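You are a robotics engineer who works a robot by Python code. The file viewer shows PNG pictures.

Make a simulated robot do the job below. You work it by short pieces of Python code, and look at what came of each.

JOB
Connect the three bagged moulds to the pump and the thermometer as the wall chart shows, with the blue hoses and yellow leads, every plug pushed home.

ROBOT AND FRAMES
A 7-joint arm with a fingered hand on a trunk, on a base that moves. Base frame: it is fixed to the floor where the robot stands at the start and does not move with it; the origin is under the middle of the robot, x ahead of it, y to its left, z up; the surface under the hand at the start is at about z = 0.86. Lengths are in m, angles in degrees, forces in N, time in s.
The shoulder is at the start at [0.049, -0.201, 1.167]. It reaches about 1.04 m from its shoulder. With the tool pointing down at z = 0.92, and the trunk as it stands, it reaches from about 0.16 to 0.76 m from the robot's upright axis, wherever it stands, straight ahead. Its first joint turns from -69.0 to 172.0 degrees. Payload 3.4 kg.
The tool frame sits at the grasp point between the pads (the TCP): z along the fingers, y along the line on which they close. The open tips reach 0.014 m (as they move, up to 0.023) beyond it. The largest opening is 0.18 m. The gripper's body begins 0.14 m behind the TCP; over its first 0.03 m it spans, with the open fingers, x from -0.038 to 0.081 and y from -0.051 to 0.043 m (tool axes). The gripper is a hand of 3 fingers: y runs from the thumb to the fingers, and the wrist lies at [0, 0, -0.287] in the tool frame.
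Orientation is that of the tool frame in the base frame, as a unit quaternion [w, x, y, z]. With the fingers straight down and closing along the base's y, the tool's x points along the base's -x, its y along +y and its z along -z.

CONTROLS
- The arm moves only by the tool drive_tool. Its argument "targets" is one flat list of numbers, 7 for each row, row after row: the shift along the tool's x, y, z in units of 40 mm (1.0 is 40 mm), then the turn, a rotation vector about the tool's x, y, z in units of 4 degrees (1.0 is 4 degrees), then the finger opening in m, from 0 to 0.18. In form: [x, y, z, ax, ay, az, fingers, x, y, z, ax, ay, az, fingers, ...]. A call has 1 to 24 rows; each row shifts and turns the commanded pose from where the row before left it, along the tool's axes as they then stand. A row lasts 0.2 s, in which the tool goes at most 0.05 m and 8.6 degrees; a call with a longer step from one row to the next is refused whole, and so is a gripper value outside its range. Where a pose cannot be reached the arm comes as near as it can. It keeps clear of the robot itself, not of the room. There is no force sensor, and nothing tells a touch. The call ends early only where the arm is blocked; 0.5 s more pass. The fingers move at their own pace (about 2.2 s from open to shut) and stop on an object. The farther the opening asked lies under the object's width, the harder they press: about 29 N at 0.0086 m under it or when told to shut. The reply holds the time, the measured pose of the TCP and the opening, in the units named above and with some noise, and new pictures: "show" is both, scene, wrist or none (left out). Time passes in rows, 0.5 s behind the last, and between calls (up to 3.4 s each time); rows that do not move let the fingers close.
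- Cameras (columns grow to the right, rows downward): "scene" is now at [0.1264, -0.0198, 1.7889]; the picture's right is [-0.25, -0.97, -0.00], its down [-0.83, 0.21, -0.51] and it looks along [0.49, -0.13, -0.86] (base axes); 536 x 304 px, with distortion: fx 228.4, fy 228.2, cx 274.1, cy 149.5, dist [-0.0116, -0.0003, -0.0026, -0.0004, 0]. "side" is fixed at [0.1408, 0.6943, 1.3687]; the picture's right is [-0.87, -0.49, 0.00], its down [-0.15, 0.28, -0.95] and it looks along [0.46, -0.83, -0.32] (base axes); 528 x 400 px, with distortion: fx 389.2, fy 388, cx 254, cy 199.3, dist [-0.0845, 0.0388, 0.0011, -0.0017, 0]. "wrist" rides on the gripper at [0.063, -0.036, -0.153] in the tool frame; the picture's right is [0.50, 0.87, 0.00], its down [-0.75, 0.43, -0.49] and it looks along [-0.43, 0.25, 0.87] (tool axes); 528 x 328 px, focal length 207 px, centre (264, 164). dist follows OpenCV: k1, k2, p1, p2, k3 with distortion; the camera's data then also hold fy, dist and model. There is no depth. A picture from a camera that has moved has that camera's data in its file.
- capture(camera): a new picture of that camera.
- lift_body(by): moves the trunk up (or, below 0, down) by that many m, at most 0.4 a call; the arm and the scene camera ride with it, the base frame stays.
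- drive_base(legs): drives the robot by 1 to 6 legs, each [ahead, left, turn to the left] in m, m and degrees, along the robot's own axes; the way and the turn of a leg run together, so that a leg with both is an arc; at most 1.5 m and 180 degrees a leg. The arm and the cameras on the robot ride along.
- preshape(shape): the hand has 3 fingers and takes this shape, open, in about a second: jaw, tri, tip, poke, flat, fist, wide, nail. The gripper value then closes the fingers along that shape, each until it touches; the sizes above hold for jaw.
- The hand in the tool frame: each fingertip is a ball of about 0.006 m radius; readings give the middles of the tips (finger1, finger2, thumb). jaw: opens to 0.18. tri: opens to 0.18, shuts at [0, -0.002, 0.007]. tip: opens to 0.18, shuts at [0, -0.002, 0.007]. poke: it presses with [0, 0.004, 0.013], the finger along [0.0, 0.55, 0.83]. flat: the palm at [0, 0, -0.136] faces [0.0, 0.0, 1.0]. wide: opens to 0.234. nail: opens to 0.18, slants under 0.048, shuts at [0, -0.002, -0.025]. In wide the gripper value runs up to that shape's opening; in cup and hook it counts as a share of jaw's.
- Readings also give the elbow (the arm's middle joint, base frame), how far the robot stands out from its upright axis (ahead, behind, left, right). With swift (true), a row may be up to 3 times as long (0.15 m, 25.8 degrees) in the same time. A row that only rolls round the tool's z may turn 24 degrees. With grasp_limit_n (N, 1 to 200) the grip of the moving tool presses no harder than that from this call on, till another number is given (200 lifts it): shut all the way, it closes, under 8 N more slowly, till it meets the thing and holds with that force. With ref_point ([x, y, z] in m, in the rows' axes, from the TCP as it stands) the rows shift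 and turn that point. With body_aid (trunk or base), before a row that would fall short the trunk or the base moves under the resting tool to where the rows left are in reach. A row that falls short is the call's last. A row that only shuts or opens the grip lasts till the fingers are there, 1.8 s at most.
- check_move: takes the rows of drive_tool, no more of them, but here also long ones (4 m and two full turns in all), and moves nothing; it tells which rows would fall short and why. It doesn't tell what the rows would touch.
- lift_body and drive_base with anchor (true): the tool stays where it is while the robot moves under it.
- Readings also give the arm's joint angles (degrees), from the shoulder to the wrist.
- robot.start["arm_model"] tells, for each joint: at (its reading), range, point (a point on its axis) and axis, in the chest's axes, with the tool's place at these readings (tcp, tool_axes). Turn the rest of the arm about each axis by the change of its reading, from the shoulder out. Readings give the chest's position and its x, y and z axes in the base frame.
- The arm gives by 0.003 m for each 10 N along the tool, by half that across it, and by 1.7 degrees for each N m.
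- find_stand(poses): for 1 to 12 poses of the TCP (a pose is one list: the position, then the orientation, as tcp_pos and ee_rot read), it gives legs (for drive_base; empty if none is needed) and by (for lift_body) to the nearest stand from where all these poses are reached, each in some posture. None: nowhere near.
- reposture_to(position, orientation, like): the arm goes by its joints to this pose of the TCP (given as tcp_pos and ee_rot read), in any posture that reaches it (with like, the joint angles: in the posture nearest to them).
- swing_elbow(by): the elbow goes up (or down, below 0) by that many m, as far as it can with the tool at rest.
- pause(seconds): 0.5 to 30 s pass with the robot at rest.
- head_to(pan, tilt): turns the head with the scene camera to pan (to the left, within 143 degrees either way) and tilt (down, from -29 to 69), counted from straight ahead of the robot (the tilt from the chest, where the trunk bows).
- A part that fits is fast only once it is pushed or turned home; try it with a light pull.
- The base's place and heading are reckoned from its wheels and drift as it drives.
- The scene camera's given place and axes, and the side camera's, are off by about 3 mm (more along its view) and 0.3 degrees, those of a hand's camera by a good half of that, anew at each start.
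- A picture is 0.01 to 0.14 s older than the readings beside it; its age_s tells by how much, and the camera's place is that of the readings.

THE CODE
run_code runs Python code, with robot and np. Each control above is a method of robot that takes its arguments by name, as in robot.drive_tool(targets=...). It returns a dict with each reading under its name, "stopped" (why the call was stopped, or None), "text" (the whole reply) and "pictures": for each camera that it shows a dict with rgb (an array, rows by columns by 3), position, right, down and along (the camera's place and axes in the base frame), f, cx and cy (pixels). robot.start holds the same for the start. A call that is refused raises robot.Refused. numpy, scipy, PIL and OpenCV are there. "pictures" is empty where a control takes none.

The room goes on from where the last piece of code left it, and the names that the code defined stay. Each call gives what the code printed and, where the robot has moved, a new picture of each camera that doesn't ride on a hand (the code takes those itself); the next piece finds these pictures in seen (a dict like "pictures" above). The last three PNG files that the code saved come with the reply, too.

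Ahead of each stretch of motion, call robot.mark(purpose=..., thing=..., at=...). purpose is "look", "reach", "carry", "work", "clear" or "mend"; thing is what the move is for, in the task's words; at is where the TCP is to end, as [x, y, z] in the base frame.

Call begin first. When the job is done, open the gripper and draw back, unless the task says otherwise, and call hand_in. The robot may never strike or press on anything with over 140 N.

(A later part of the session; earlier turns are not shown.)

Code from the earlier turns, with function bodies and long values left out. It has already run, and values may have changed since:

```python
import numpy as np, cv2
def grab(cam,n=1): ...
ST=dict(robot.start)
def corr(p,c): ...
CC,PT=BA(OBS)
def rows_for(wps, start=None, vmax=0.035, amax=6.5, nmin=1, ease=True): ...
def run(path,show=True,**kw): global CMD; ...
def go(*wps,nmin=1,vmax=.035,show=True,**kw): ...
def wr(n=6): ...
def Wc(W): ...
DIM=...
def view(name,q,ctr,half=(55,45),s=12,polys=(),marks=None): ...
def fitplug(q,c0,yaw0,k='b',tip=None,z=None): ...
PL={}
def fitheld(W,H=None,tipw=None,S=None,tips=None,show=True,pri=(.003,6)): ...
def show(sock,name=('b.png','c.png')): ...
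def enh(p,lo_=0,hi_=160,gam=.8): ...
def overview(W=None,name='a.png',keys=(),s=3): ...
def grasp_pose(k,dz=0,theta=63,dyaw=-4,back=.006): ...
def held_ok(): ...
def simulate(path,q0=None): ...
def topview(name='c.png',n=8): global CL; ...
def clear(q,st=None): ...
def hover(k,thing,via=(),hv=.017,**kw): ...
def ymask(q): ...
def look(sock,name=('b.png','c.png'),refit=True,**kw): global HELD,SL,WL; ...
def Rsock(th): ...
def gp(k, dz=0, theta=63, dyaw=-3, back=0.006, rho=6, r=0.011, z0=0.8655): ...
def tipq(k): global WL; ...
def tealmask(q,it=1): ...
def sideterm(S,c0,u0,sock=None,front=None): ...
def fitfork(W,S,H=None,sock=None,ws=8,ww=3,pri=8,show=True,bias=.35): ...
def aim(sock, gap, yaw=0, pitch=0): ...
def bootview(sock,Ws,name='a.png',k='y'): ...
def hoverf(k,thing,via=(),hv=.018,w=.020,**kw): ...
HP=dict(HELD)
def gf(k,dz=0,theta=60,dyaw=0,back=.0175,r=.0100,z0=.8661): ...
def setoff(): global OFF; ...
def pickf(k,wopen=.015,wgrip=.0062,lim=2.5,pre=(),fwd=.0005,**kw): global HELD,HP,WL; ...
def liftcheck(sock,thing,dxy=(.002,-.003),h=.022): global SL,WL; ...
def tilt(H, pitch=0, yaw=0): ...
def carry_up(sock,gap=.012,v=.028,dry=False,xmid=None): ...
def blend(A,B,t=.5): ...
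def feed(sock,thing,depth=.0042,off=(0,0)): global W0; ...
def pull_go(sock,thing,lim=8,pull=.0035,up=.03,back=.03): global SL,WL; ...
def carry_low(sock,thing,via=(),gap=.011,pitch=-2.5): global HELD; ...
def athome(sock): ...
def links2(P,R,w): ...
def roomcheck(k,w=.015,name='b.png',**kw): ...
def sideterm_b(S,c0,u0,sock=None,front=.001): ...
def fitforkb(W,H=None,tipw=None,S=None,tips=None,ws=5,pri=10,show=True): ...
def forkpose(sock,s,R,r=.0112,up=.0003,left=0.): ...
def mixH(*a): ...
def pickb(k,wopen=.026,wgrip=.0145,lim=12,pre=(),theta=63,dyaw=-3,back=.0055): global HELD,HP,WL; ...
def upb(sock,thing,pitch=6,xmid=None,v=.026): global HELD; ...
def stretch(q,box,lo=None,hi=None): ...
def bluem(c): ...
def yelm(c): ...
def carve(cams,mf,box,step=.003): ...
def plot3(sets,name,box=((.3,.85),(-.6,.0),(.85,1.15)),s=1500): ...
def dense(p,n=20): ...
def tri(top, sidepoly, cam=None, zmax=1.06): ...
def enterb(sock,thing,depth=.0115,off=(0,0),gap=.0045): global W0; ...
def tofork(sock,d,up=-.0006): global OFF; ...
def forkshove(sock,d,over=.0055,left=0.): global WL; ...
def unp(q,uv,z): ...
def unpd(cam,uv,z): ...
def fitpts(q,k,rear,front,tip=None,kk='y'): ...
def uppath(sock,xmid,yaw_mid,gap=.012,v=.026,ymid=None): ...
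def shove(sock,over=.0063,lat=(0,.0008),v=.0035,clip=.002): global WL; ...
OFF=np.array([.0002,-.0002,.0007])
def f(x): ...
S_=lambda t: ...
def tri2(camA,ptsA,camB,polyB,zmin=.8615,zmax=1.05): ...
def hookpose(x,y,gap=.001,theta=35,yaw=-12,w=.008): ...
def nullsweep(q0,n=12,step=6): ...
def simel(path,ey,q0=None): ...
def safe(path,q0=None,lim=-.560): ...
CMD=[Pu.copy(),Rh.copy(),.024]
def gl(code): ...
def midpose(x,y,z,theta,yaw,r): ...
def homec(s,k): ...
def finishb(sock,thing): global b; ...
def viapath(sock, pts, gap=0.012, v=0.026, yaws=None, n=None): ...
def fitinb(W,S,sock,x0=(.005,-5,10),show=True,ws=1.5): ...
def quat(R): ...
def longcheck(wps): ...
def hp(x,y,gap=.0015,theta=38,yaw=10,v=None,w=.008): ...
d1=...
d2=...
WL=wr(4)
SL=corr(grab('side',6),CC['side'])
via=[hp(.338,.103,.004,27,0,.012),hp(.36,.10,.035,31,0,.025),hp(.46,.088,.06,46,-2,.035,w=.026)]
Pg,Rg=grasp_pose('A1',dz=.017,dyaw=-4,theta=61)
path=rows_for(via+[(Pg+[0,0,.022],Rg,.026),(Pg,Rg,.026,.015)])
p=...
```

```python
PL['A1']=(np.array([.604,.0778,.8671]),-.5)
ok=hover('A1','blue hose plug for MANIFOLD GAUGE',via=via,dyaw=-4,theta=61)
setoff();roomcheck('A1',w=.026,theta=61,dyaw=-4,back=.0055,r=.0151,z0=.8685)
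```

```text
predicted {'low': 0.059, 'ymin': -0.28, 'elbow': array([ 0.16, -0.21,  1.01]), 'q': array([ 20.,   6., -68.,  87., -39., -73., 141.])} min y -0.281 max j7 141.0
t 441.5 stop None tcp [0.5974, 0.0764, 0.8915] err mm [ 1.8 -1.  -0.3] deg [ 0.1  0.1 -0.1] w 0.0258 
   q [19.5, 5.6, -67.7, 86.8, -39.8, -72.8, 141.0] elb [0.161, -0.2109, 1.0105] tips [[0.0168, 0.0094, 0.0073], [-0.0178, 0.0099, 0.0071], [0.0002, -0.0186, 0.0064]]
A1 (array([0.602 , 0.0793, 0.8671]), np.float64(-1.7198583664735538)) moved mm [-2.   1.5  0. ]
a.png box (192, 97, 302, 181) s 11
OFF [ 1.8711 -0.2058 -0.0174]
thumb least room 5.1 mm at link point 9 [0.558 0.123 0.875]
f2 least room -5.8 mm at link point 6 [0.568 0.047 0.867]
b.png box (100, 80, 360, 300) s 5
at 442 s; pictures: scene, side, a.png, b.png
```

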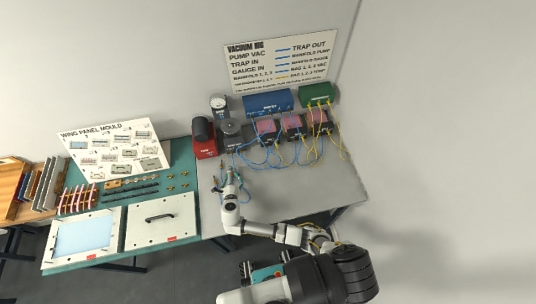

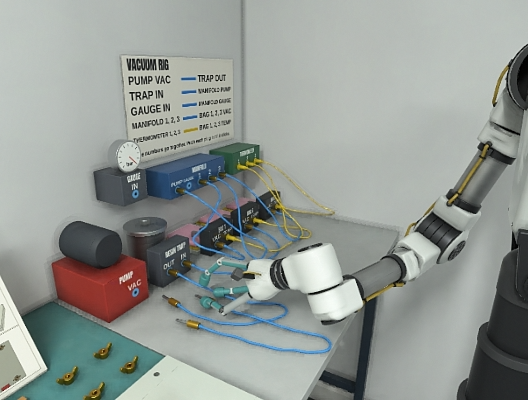

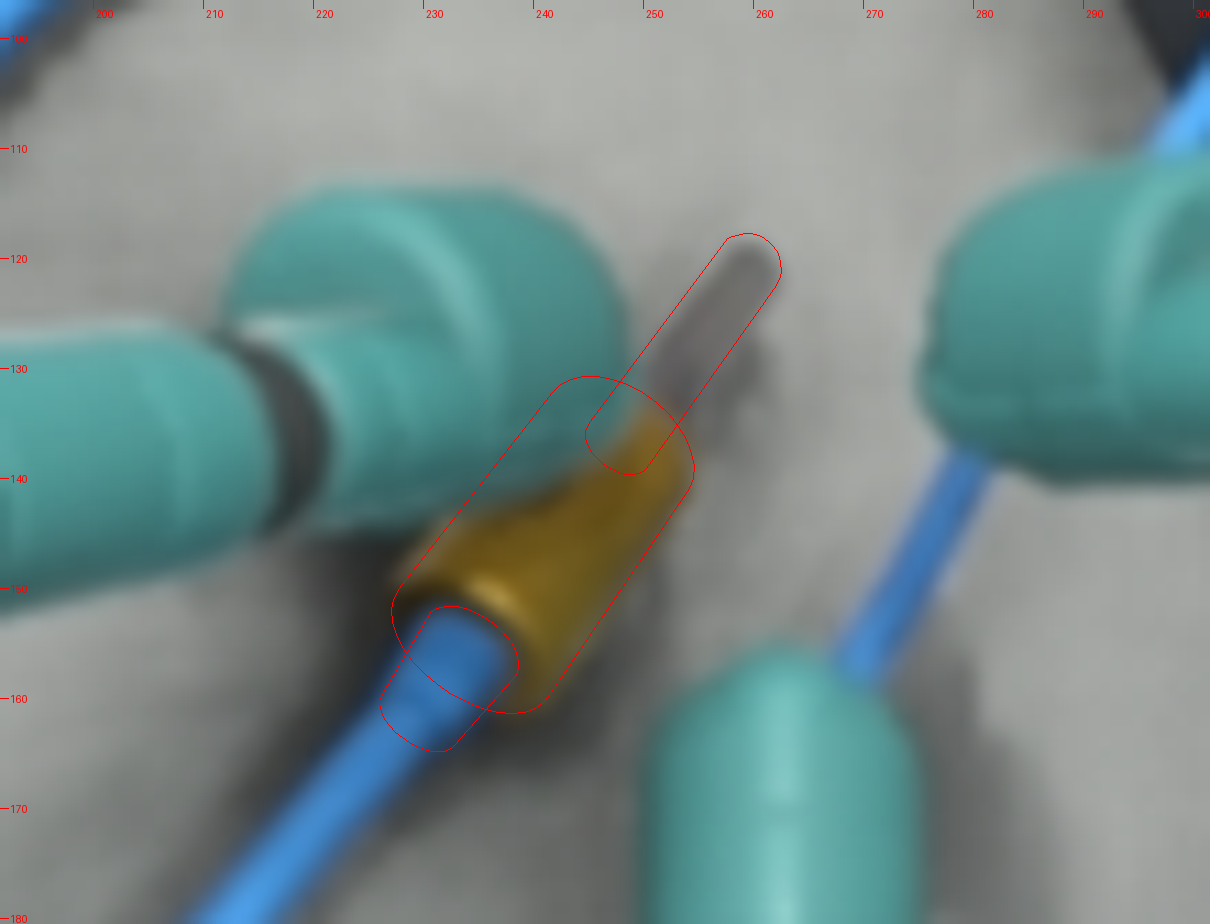

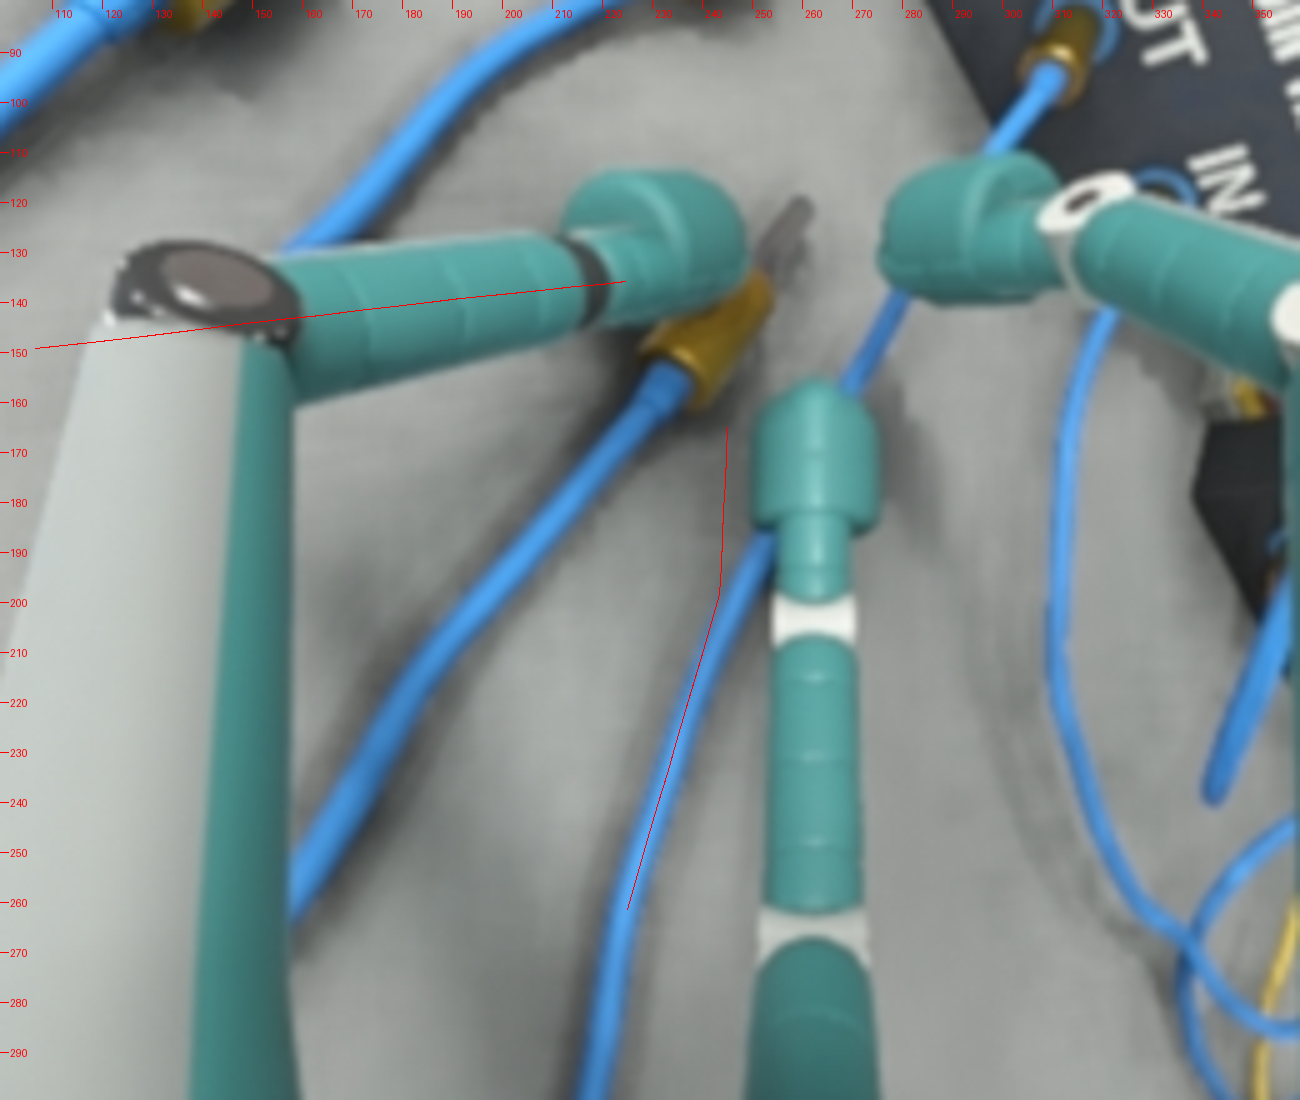

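```python
q=Wc(WL)
Bs=dense(np.array([(279,139),(270,157),(252,189),(243,206),(233,235),(225,262),(219,298)],float));Bp=unp(q,Bs,.8632)
As=dense(np.array([(230,161),(210,184),(187,210),(172,238),(160,260)],float));Ap=unp(q,As,.8645)
print(Bp[::len(Bp)//8].round(3));print(Ap[::len(Ap)//5].round(3))
def chk(P,R,w):
    out=[]
    for nm,(L,rad) in zip(('thumb','f2'),links2(P+OFF,R,w)):
        for nn,pts in (('B',Bp),('own',Ap)):
            D_=np.linalg.norm(L[:,None]-pts[None],axis=2).min(1)-rad-.0027;out.append('%s-%s %.1f@%d'%(nm,nn,D_.min()*1e3,D_.argmin()))
    return out
for th,dy in ((61,-4),(60,-6),(59,-7)):
    Pg,Rg=gf('A1',theta=th,dyaw=dy,back=.0055,r=.0151,z0=.8663)
    for bk,lf in ((0,0),(.01,.002),(.02,.005),(.025,.006),(.03,.006)):
        print(th,dy,bk,lf,chk(Pg+[-bk,lf,.001],Rg,.026))
```

```text
[[0.657 0.042 0.863]
 [0.635 0.042 0.863]
 [0.603 0.042 0.863]
 [0.577 0.043 0.863]
 [0.563 0.043 0.863]
 [0.544 0.039 0.863]
 [0.528 0.035 0.863]
 [0.512 0.03  0.863]
 [0.496 0.023 0.863]]
[[0.583 0.079 0.864]
 [0.56  0.081 0.864]
 [0.539 0.084 0.864]
 [0.521 0.084 0.864]
 [0.507 0.082 0.864]
 [0.497 0.08  0.864]]
61 -4 0 0 ['thumb-B 44.9@0', 'thumb-own 13.3@1', 'f2-B -6.4@6', 'f2-own 10.1@0']
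61 -4 0.01 0.002 ['thumb-B 46.6@0', 'thumb-own 10.9@0', 'f2-B -4.1@6', 'f2-own 4.9@0']
61 -4 0.02 0.005 ['thumb-B 49.4@0', 'thumb-own 12.7@0', 'f2-B 0.5@6', 'f2-own 2.9@0']
61 -4 0.025 0.006 ['thumb-B 50.4@0', 'thumb-own 13.2@0', 'f2-B 2.4@6', 'f2-own 2.4@0']
61 -4 0.03 0.006 ['thumb-B 50.4@0', 'thumb-own 12.6@0', 'f2-B 3.3@6', 'f2-own 3.0@0']
60 -6 0 0 ['thumb-B 44.9@0', 'thumb-own 13.7@0', 'f2-B -5.4@6', 'f2-own 9.7@0']
60 -6 0.01 0.002 ['thumb-B 46.6@0', 'thumb-own 10.9@0', 'f2-B -2.8@6', 'f2-own 4.8@0']
60 -6 0.02 0.005 ['thumb-B 49.4@0', 'thumb-own 12.7@0', 'f2-B 1.8@6', 'f2-own 2.9@0']
60 -6 0.025 0.006 ['thumb-B 50.4@0', 'thumb-own 13.2@0', 'f2-B 3.6@6', 'f2-own 2.4@0']
60 -6 0.03 0.006 ['thumb-B 50.4@0', 'thumb-own 12.6@0', 'f2-B 4.5@6', 'f2-own 2.9@0']
59 -7 0 0 ['thumb-B 44.9@0', 'thumb-own 13.8@0', 'f2-B -4.7@6', 'f2-own 9.5@0']
59 -7 0.01 0.002 ['thumb-B 46.6@0', 'thumb-own 11.0@0', 'f2-B -2.1@6', 'f2-own 4.8@0']
59 -7 0.02 0.005 ['thumb-B 49.4@0', 'thumb-own 12.7@0', 'f2-B 2.5@6', 'f2-own 2.8@0']
59 -7 0.025 0.006 ['thumb-B 50.4@0', 'thumb-own 13.2@0', 'f2-B 4.3@6', 'f2-own 2.4@0']
59 -7 0.03 0.006 ['thumb-B 50.4@0', 'thumb-own 12.7@0', 'f2-B 5.2@6', 'f2-own 2.9@0']
at 442 s; pictures: none, as the robot has not moved
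```

```python
Pg,Rg=gf('A1',theta=61,dyaw=-4,back=.0055,r=.0151,z0=.8663)
robot.mark(purpose='reach',thing='blue hose plug for MANIFOLD GAUGE',at=Pg.tolist())
pre=[(Pg+[-.020,.005,.009],Rg,.026,.010),(Pg+[-.023,.005,.0006],Rg,.026,.006),(Pg+[-.014,-.0015,.0006],Rg,.026,.006),(Pg+[-.003,-.001,.0006],Rg,.026,.006)]
ok=pickb('A1',wgrip=.013,lim=7,pre=pre,theta=61,dyaw=-4);print(ok,ST['width'])
overview(name='b.png')
```

```text
t 444.1 stop None tcp [0.5923, 0.0787, 0.8791] err mm [ 0.1 -1.2  1.8] deg [0.2 0.2 0. ] w 0.0263 
   q [18.9, 4.7, -68.0, 84.4, -41.2, -72.7, 143.1] elb [0.1558, -0.2024, 1.0084] tips [[0.0168, 0.0094, 0.0073], [-0.0165, 0.0104, 0.0068], [0.0002, -0.0186, 0.0064]]
t 445.2 stop None tcp [0.5929, 0.0779, 0.8762] err mm [ 0.7 -2.  -0.1] deg [0.3 0.2 0.1] w 0.0149 
   q [18.9, 4.7, -68.0, 84.1, -41.2, -72.4, 143.3] elb [0.1558, -0.2024, 1.0084] tips [[0.0071, 0.0041, 0.0058], [-0.0114, 0.0077, 0.0073], [0.0009, -0.0123, 0.0069]]
A1 (array([0.6017, 0.0775, 0.8671]), np.float64(-2.283369999185023)) moved mm [-0.3 -1.9  0. ]
a.png box (209, 94, 319, 178) s 11
rings {'mG': (-0.0, -0.1, 1.02)}
fit-cmd mm [ 1.1 -0.6 -0. ] deg [0.17 0.15 0.12]
along [ 0.6 -5.7 -4.4] left [  1.  -11.   12.4] z [880.6 867.5 868.3]
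a.png box (225, 100, 305, 170) s 12
held c [-3.9 -1.  11.9] [0.45  0.193 0.872]
True 0.0149
b.png box (0, 0, 528, 328) s 3
at 445 s; pictures: scene, side, a.png, b.png
```

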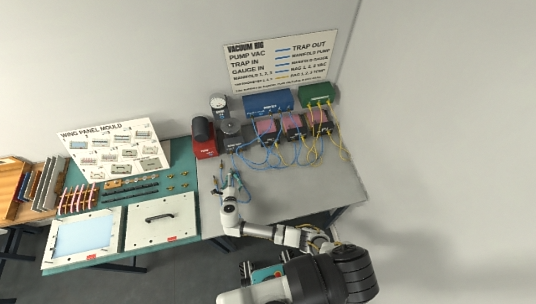

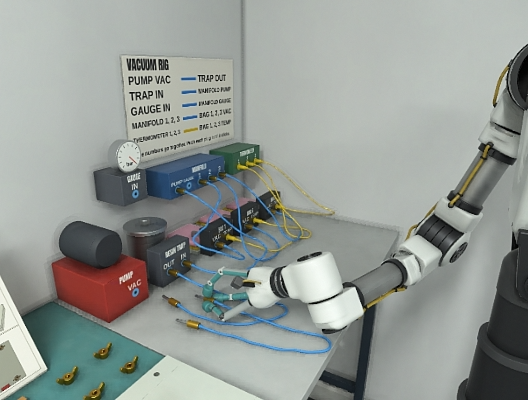

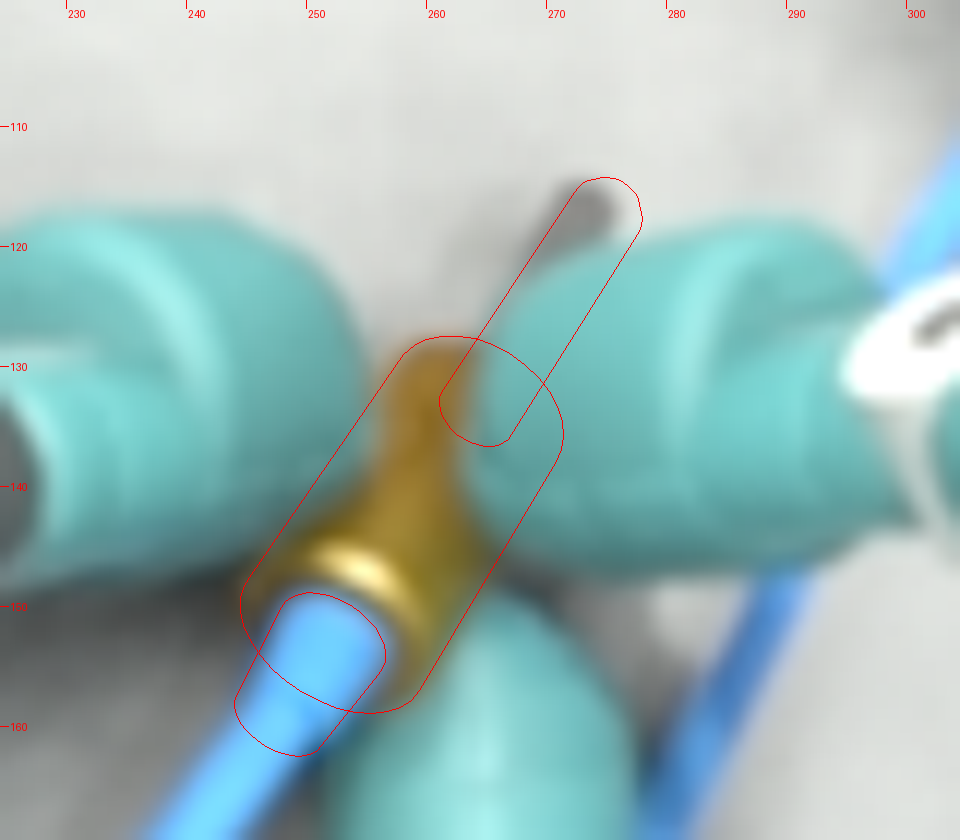

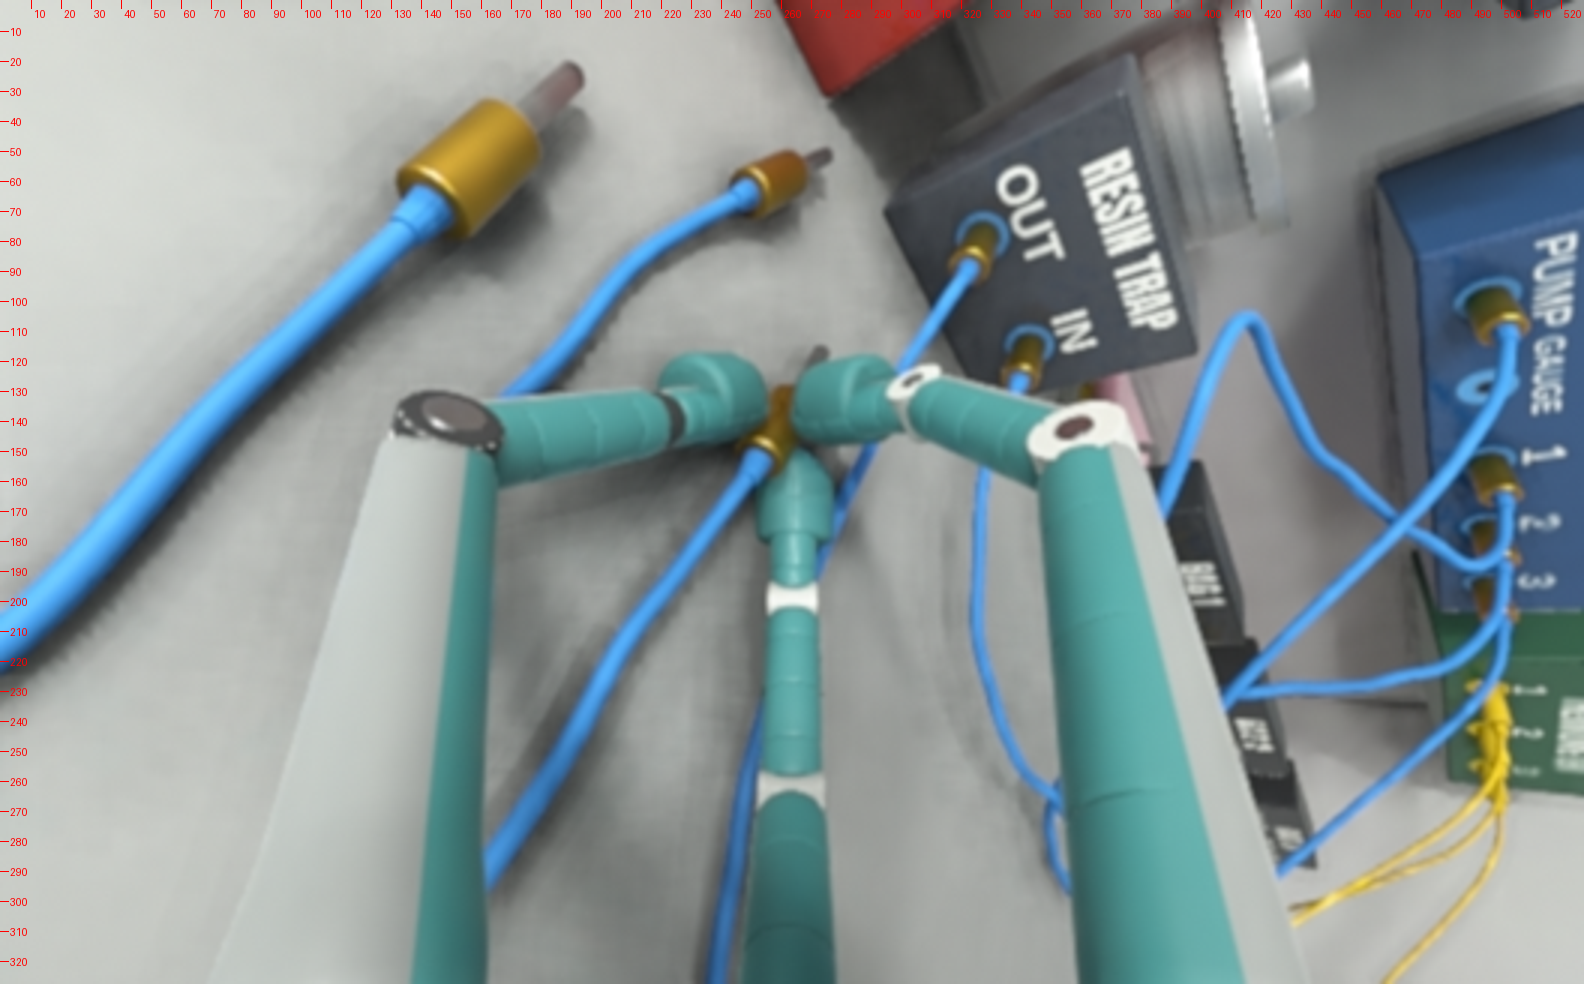

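```python
HELD=tilt(HP,pitch=4)
pth=viapath('mG',[(.60,.072,.97),(.635,.03,1.045),(.70,-.07,1.082)],v=.024)
for p,q_ in list(zip(pth,simulate(pth)))[::2]: print(p[0].round(3),clear(q_))
print(pth[-1][0].round(4),clear(simulate(pth)[-1]),safe(pth))
SL=corr(grab('side',8),CC['side']);view('b.png',SL,(200,210),(70,55),10);topview('c.png')
```

```text
[0.593 0.08  0.902] {'low': 0.07, 'ymin': -0.272, 'elbow': array([ 0.16, -0.2 ,  1.01]), 'q': array([ 19.,   4., -67.,  88., -40., -75., 140.])}
[0.596 0.076 0.948] {'low': 0.119, 'ymin': -0.27, 'elbow': array([ 0.17, -0.2 ,  1.01]), 'q': array([ 21.,   4., -66.,  94., -37., -80., 134.])}
[0.606 0.064 0.991] {'low': 0.166, 'ymin': -0.272, 'elbow': array([ 0.18, -0.2 ,  1.02]), 'q': array([ 23.,   4., -63., 100., -33., -84., 128.])}
[0.623 0.043 1.028] {'low': 0.207, 'ymin': -0.279, 'elbow': array([ 0.2 , -0.21,  1.03]), 'q': array([ 25.,   5., -60., 104., -29., -86., 123.])}
[0.647 0.017 1.058] {'low': 0.241, 'ymin': -0.29, 'elbow': array([ 0.22, -0.22,  1.04]), 'q': array([ 28.,   7., -56., 106., -24., -87., 119.])}
[ 0.673 -0.015  1.078] {'low': 0.265, 'ymin': -0.306, 'elbow': array([ 0.23, -0.24,  1.05]), 'q': array([ 31.,   9., -52., 107., -19., -87., 116.])}
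[ 0.695 -0.055  1.084] {'low': 0.275, 'ymin': -0.332, 'elbow': array([ 0.24, -0.26,  1.06]), 'q': array([ 32.,  13., -48., 108., -14., -85., 113.])}
[ 0.707 -0.099  1.075] {'low': 0.27, 'ymin': -0.363, 'elbow': array([ 0.23, -0.29,  1.06]), 'q': array([ 31.,  17., -45., 108., -10., -81., 112.])}
[ 0.728 -0.136  1.063] {'low': 0.26, 'ymin': -0.385, 'elbow': array([ 0.23, -0.32,  1.06]), 'q': array([ 31.,  20., -42., 106.,  -7., -76., 110.])}
[ 0.754 -0.14   1.061] {'low': 0.259, 'ymin': -0.381, 'elbow': array([ 0.24, -0.31,  1.07]), 'q': array([ 33.,  20., -42., 101.,  -5., -74., 110.])}
pred {'low': 0.259, 'ymin': -0.379, 'elbow': array([ 0.24, -0.31,  1.07]), 'q': array([ 34.,  19., -42., 100.,  -5., -73., 110.])} min y -0.385 low 0.07
[ 0.7589 -0.1397  1.0611] {'low': 0.259, 'ymin': -0.379, 'elbow': array([ 0.24, -0.31,  1.07]), 'q': array([ 34.,  19., -42., 100.,  -5., -73., 110.])} True
b.png box (130, 155, 270, 265) s 10
at 445 s; pictures: b.png, c.png
```

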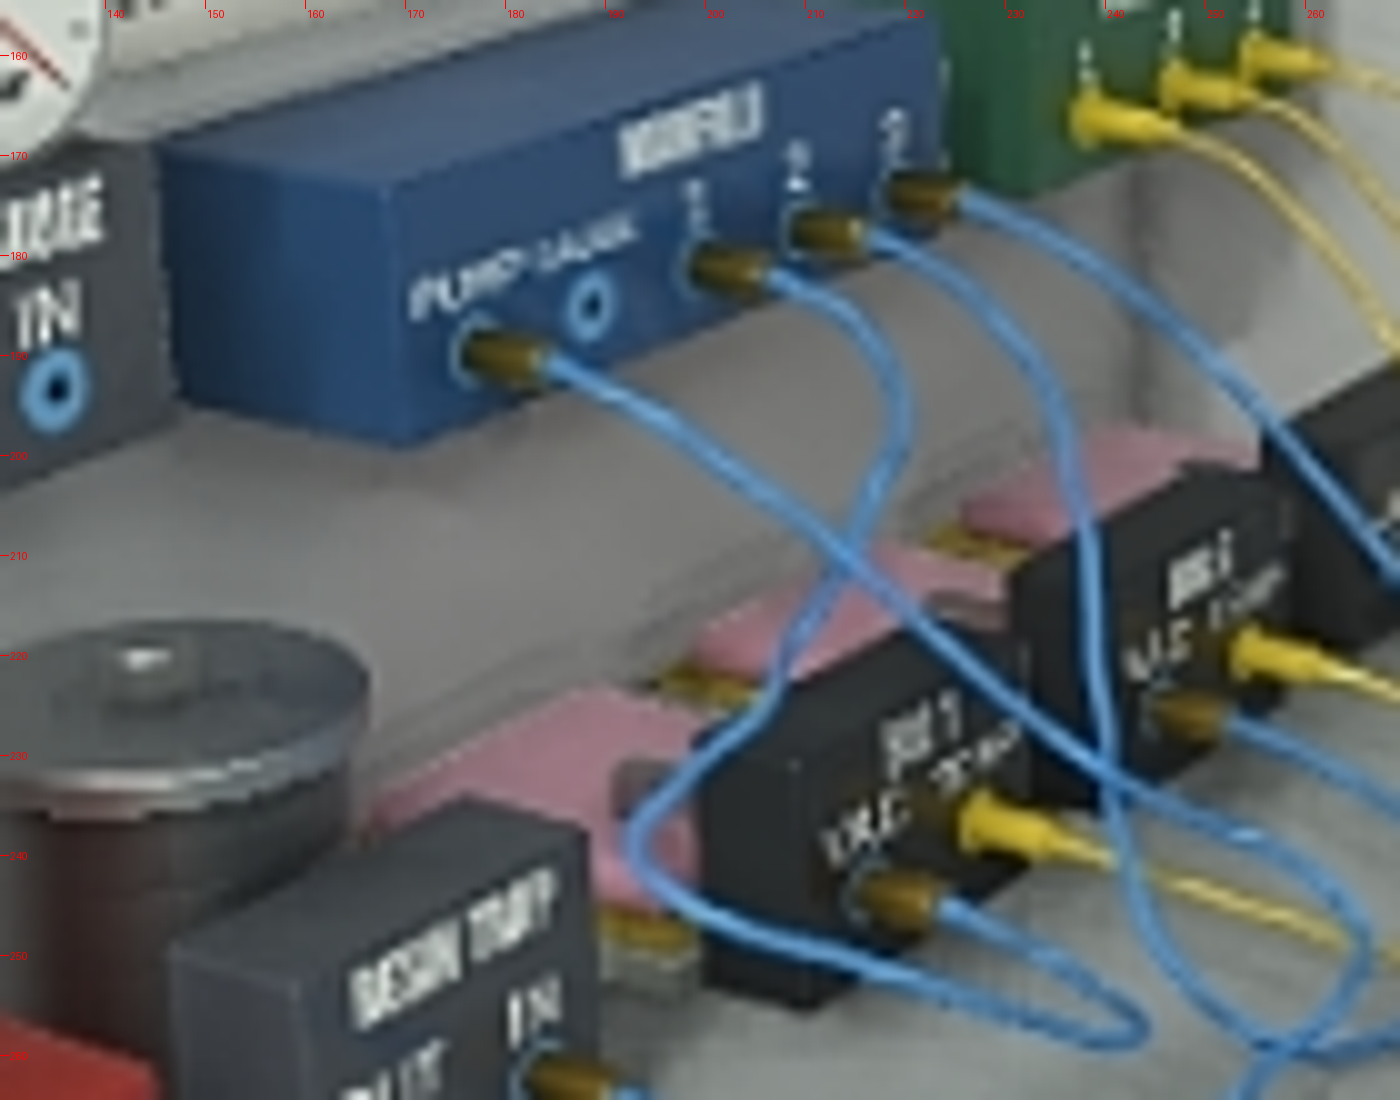

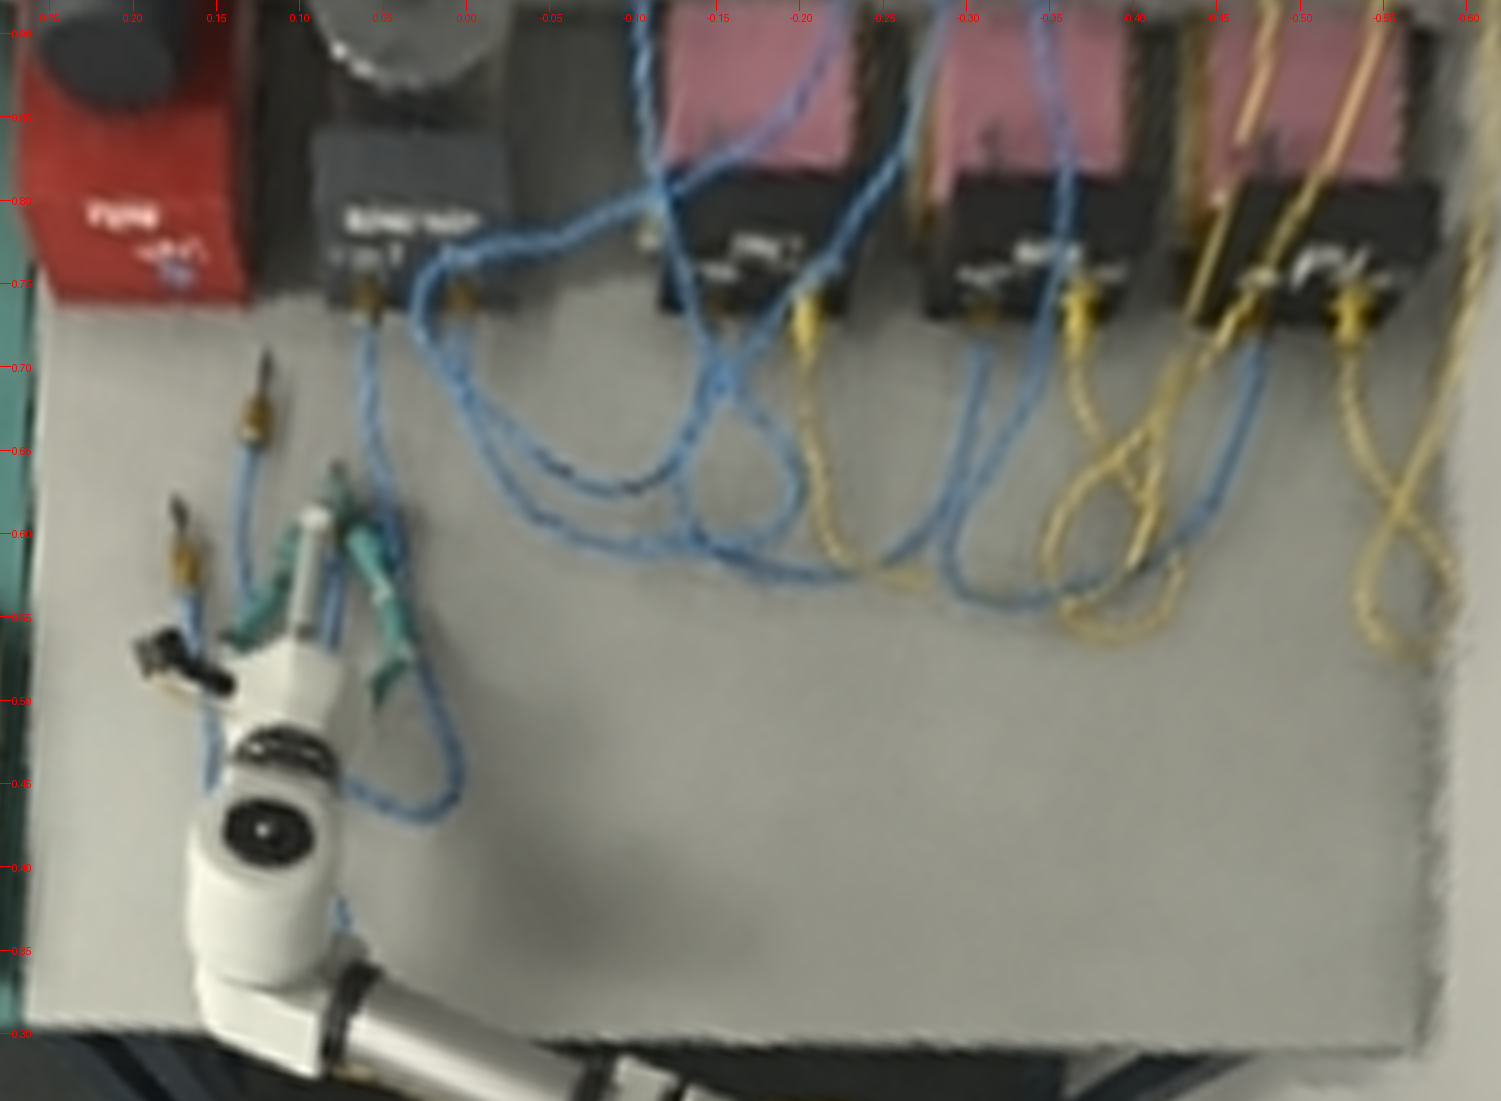

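```python
pth=viapath('mG',[(.60,.072,.97),(.635,.03,1.045),(.70,-.07,1.082)],v=.024,yaws=-8)
robot.mark(purpose='carry',thing='blue hose plug for MANIFOLD GAUGE',at=pth[-1][0].tolist())
go((CMD[0]+[0,0,.014],CMD[1],CMD[2],.006))
if held_ok():
    run(pth);print(held_ok());look('mG',pri=(.003,5.));view('a.png',enh(Wc(WL),0,170),(277,121),(18,15),26)
```

```text
t 446.4 stop None tcp [0.5919, 0.0792, 0.8894] err mm [-0.3 -0.7 -0.9] deg [0.3 0.2 0.1] w 0.0149 
   q [18.8, 4.7, -67.4, 86.2, -40.7, -73.6, 141.4] elb [0.1558, -0.2024, 1.0084] tips [[0.006, 0.004, 0.0056], [-0.0096, 0.008, 0.0066], [0.0001, -0.0128, 0.0052]]
t 450.8 stop None tcp [0.7608, -0.1412, 1.0608] err mm [ 1.9 -1.5 -0.3] deg [ 0.2 -0.1 -0.2] w 0.0148 
   q [33.0, 18.1, -40.8, 99.8, -6.2, -72.9, 108.4] elb [0.2419, -0.3005, 1.0703] tips [[0.0061, 0.0034, 0.0051], [-0.0096, 0.008, 0.0066], [0.0001, -0.0128, 0.0052]]
True
rings {'mG': (-0.1, 0.1, 1.01)}
fit-cmd mm [ 1.9 -1.1 -0.2] deg [ 0.19 -0.1  -0.14]
held dx mm [-0.5  1.1  1.8] yaw,pitch [0.6 2.1] tipdist [ 9.8 11.4 11.6] tool c [-1.4 -0.8  9.8] u [0.533 0.228 0.815]
tip-socket mm: along -10.6 left 0.6 up 3.2 | yaw 0.5 pitch 2.1
b.png box (228, 98, 308, 168) s 14
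c.png box (170, 167, 226, 203) s 20
a.png box (259, 106, 295, 136) s 26
at 451 s; pictures: scene, side, b.png, c.png, a.png
```

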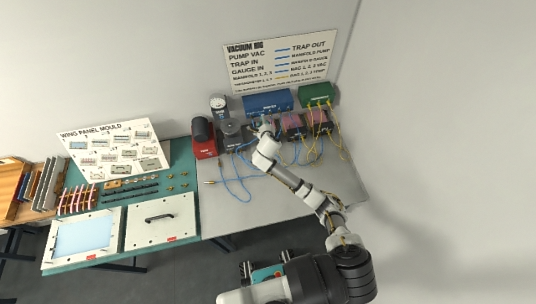

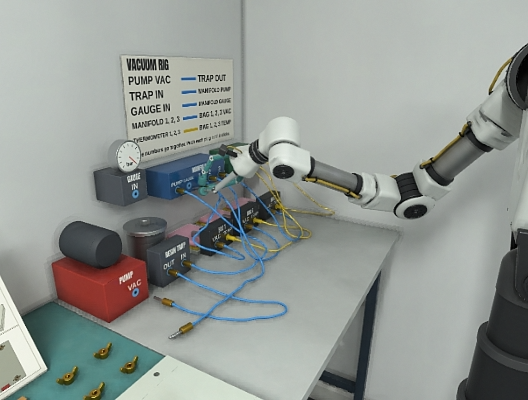

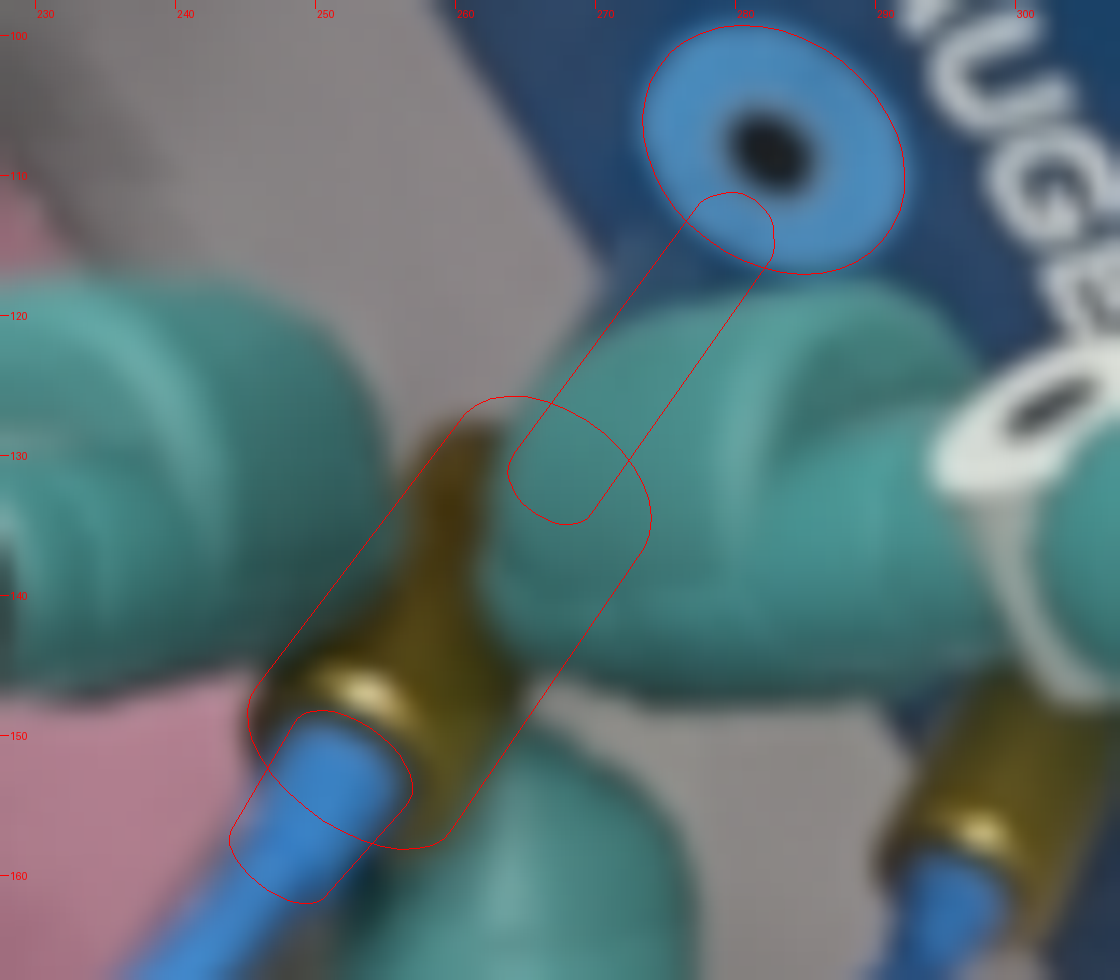

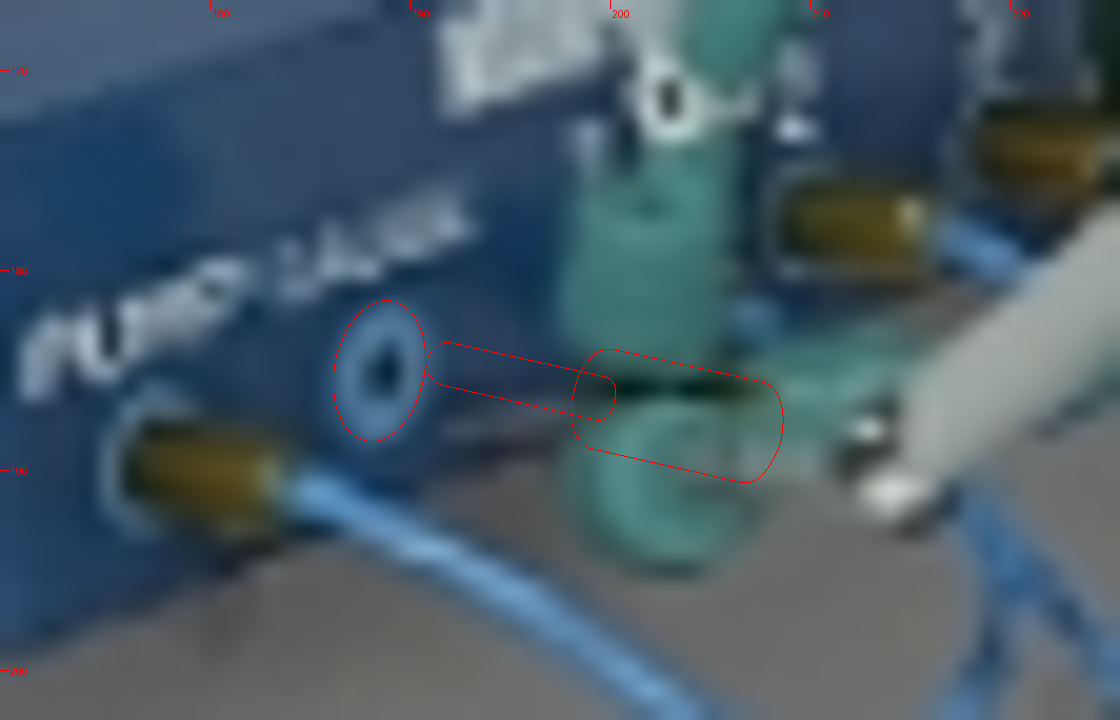

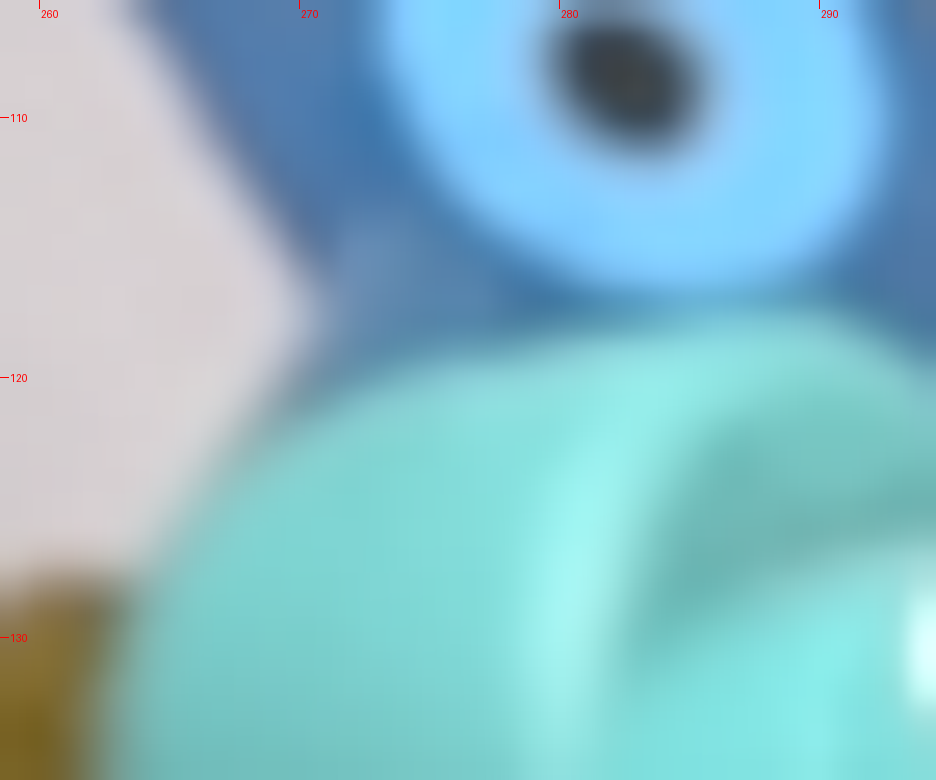

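```python
HELD=tilt(HP,pitch=-1);HELD=fitheld(WL,tipw=(274.3,116.9),pri=(.002,2.5));show('mG')
view('a.png',enh(SL,10,140),(195,187),(14,10),40)
```

```text
held dx mm [-0.7  0.8  1.3] yaw,pitch [ 0.  -0.2] tipdist [11.9 11.3 11.7] tool c [-3.1 -1.5 10.8] u [0.435 0.184 0.882]
tip-socket mm: along -10.9 left -0.2 up -4.2 | yaw -0.1 pitch -5.1
b.png box (228, 98, 308, 168) s 14
c.png box (170, 167, 226, 203) s 20
a.png box (181, 177, 209, 197) s 40
at 451 s; pictures: b.png, c.png, a.png
```

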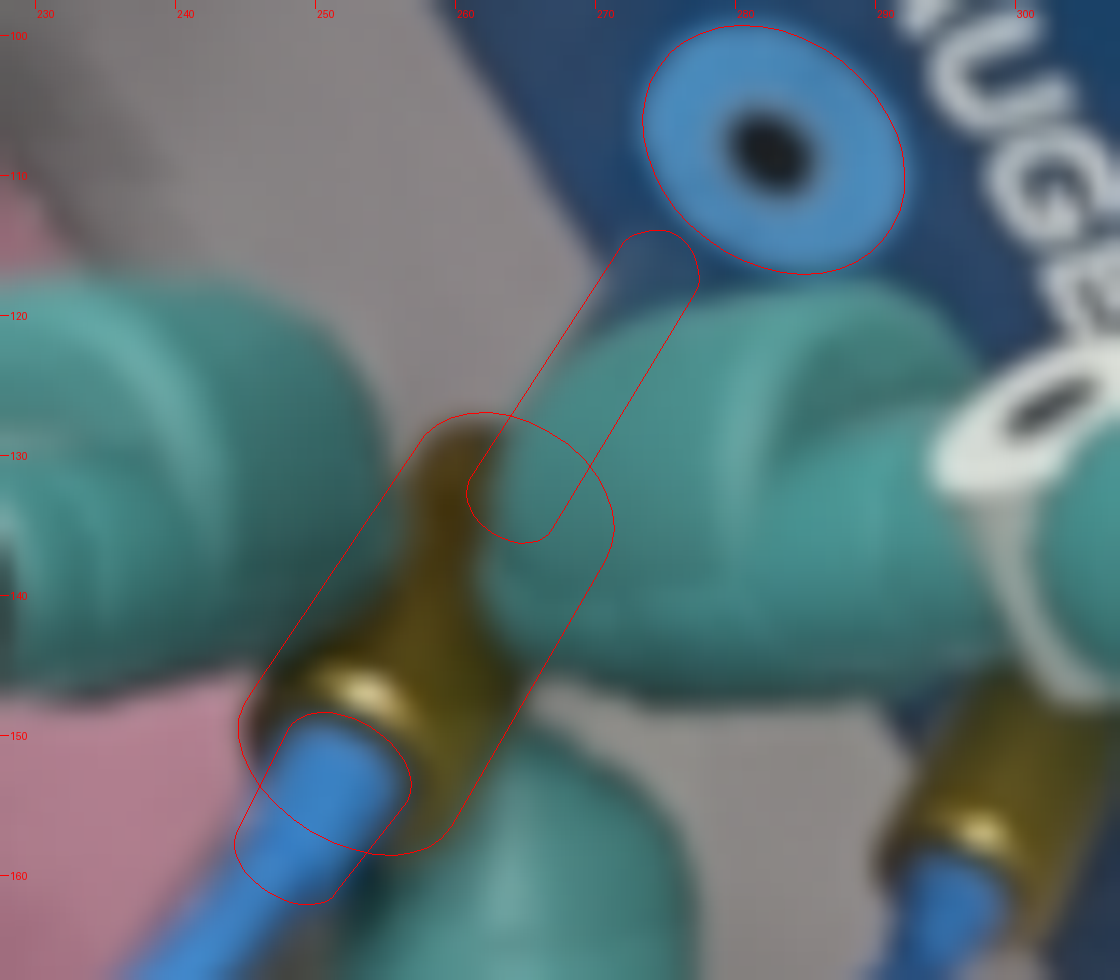

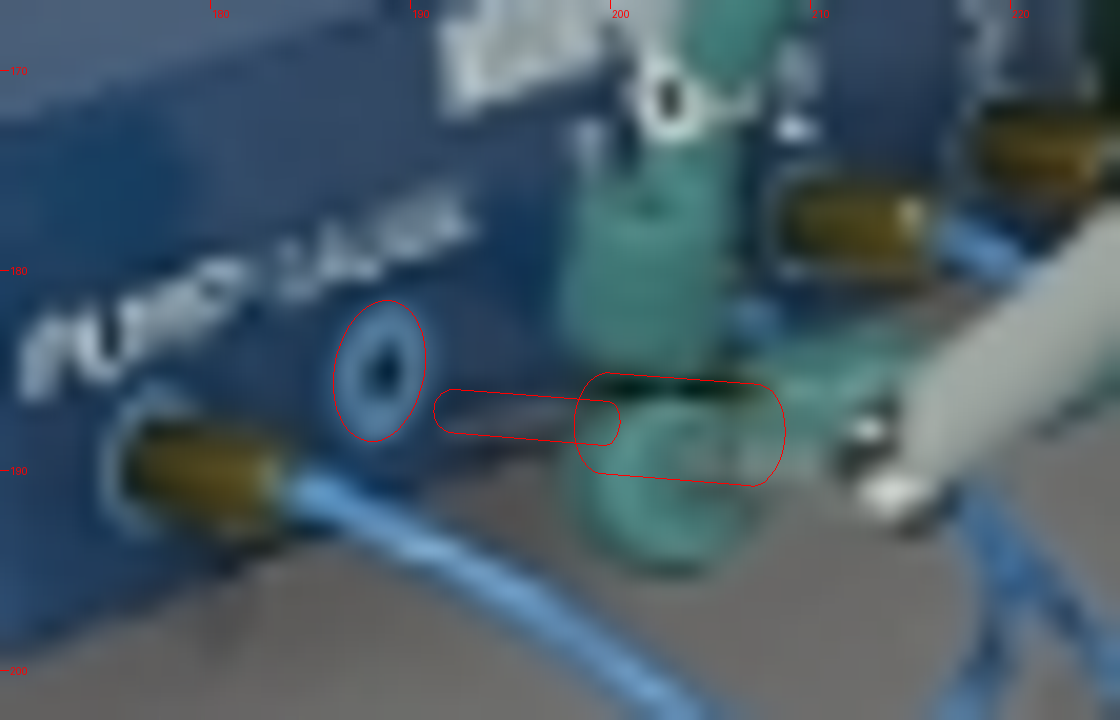

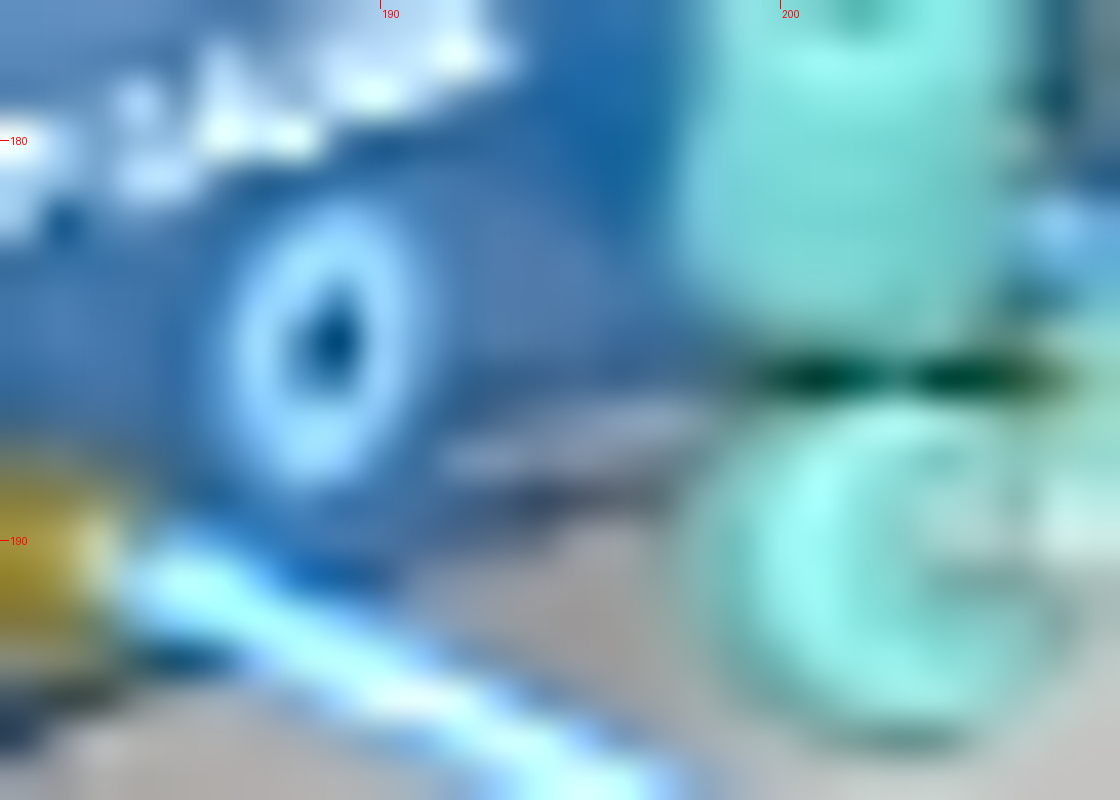

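```python
Pa,Ra=aim('mG',.004)
robot.mark(purpose='carry',thing='blue hose plug for MANIFOLD GAUGE',at=Pa.tolist())
go((Pa,Ra,CMD[2],.004));look('mG',refit=False);view('a.png',enh(Wc(WL),0,190),(275,118),(18,15),26)
```

```text
t 451.9 stop None tcp [0.7661, -0.1419, 1.0611] err mm [ 1.2 -2.1  0.2] deg [-0.  -0.1 -0. ] w 0.0148 
   q [31.1, 19.0, -41.7, 98.7, -11.5, -66.7, 111.6] elb [0.2323, -0.3067, 1.0638] tips [[0.0057, 0.0031, 0.005], [-0.0096, 0.008, 0.0066], [0.0001, -0.0128, 0.0052]]
rings {'mG': (0.1, -0.1, 1.11)}
fit-cmd mm [ 1.1 -0.5  0.8] deg [-0.04 -0.02 -0.04]
tip-socket mm: along -4.8 left 0.7 up 1.0 | yaw 0.1 pitch -0.1
b.png box (228, 98, 308, 168) s 14
c.png box (170, 167, 226, 203) s 20
a.png box (257, 103, 293, 133) s 26
at 452 s; pictures: scene, side, b.png, c.png, a.png
```

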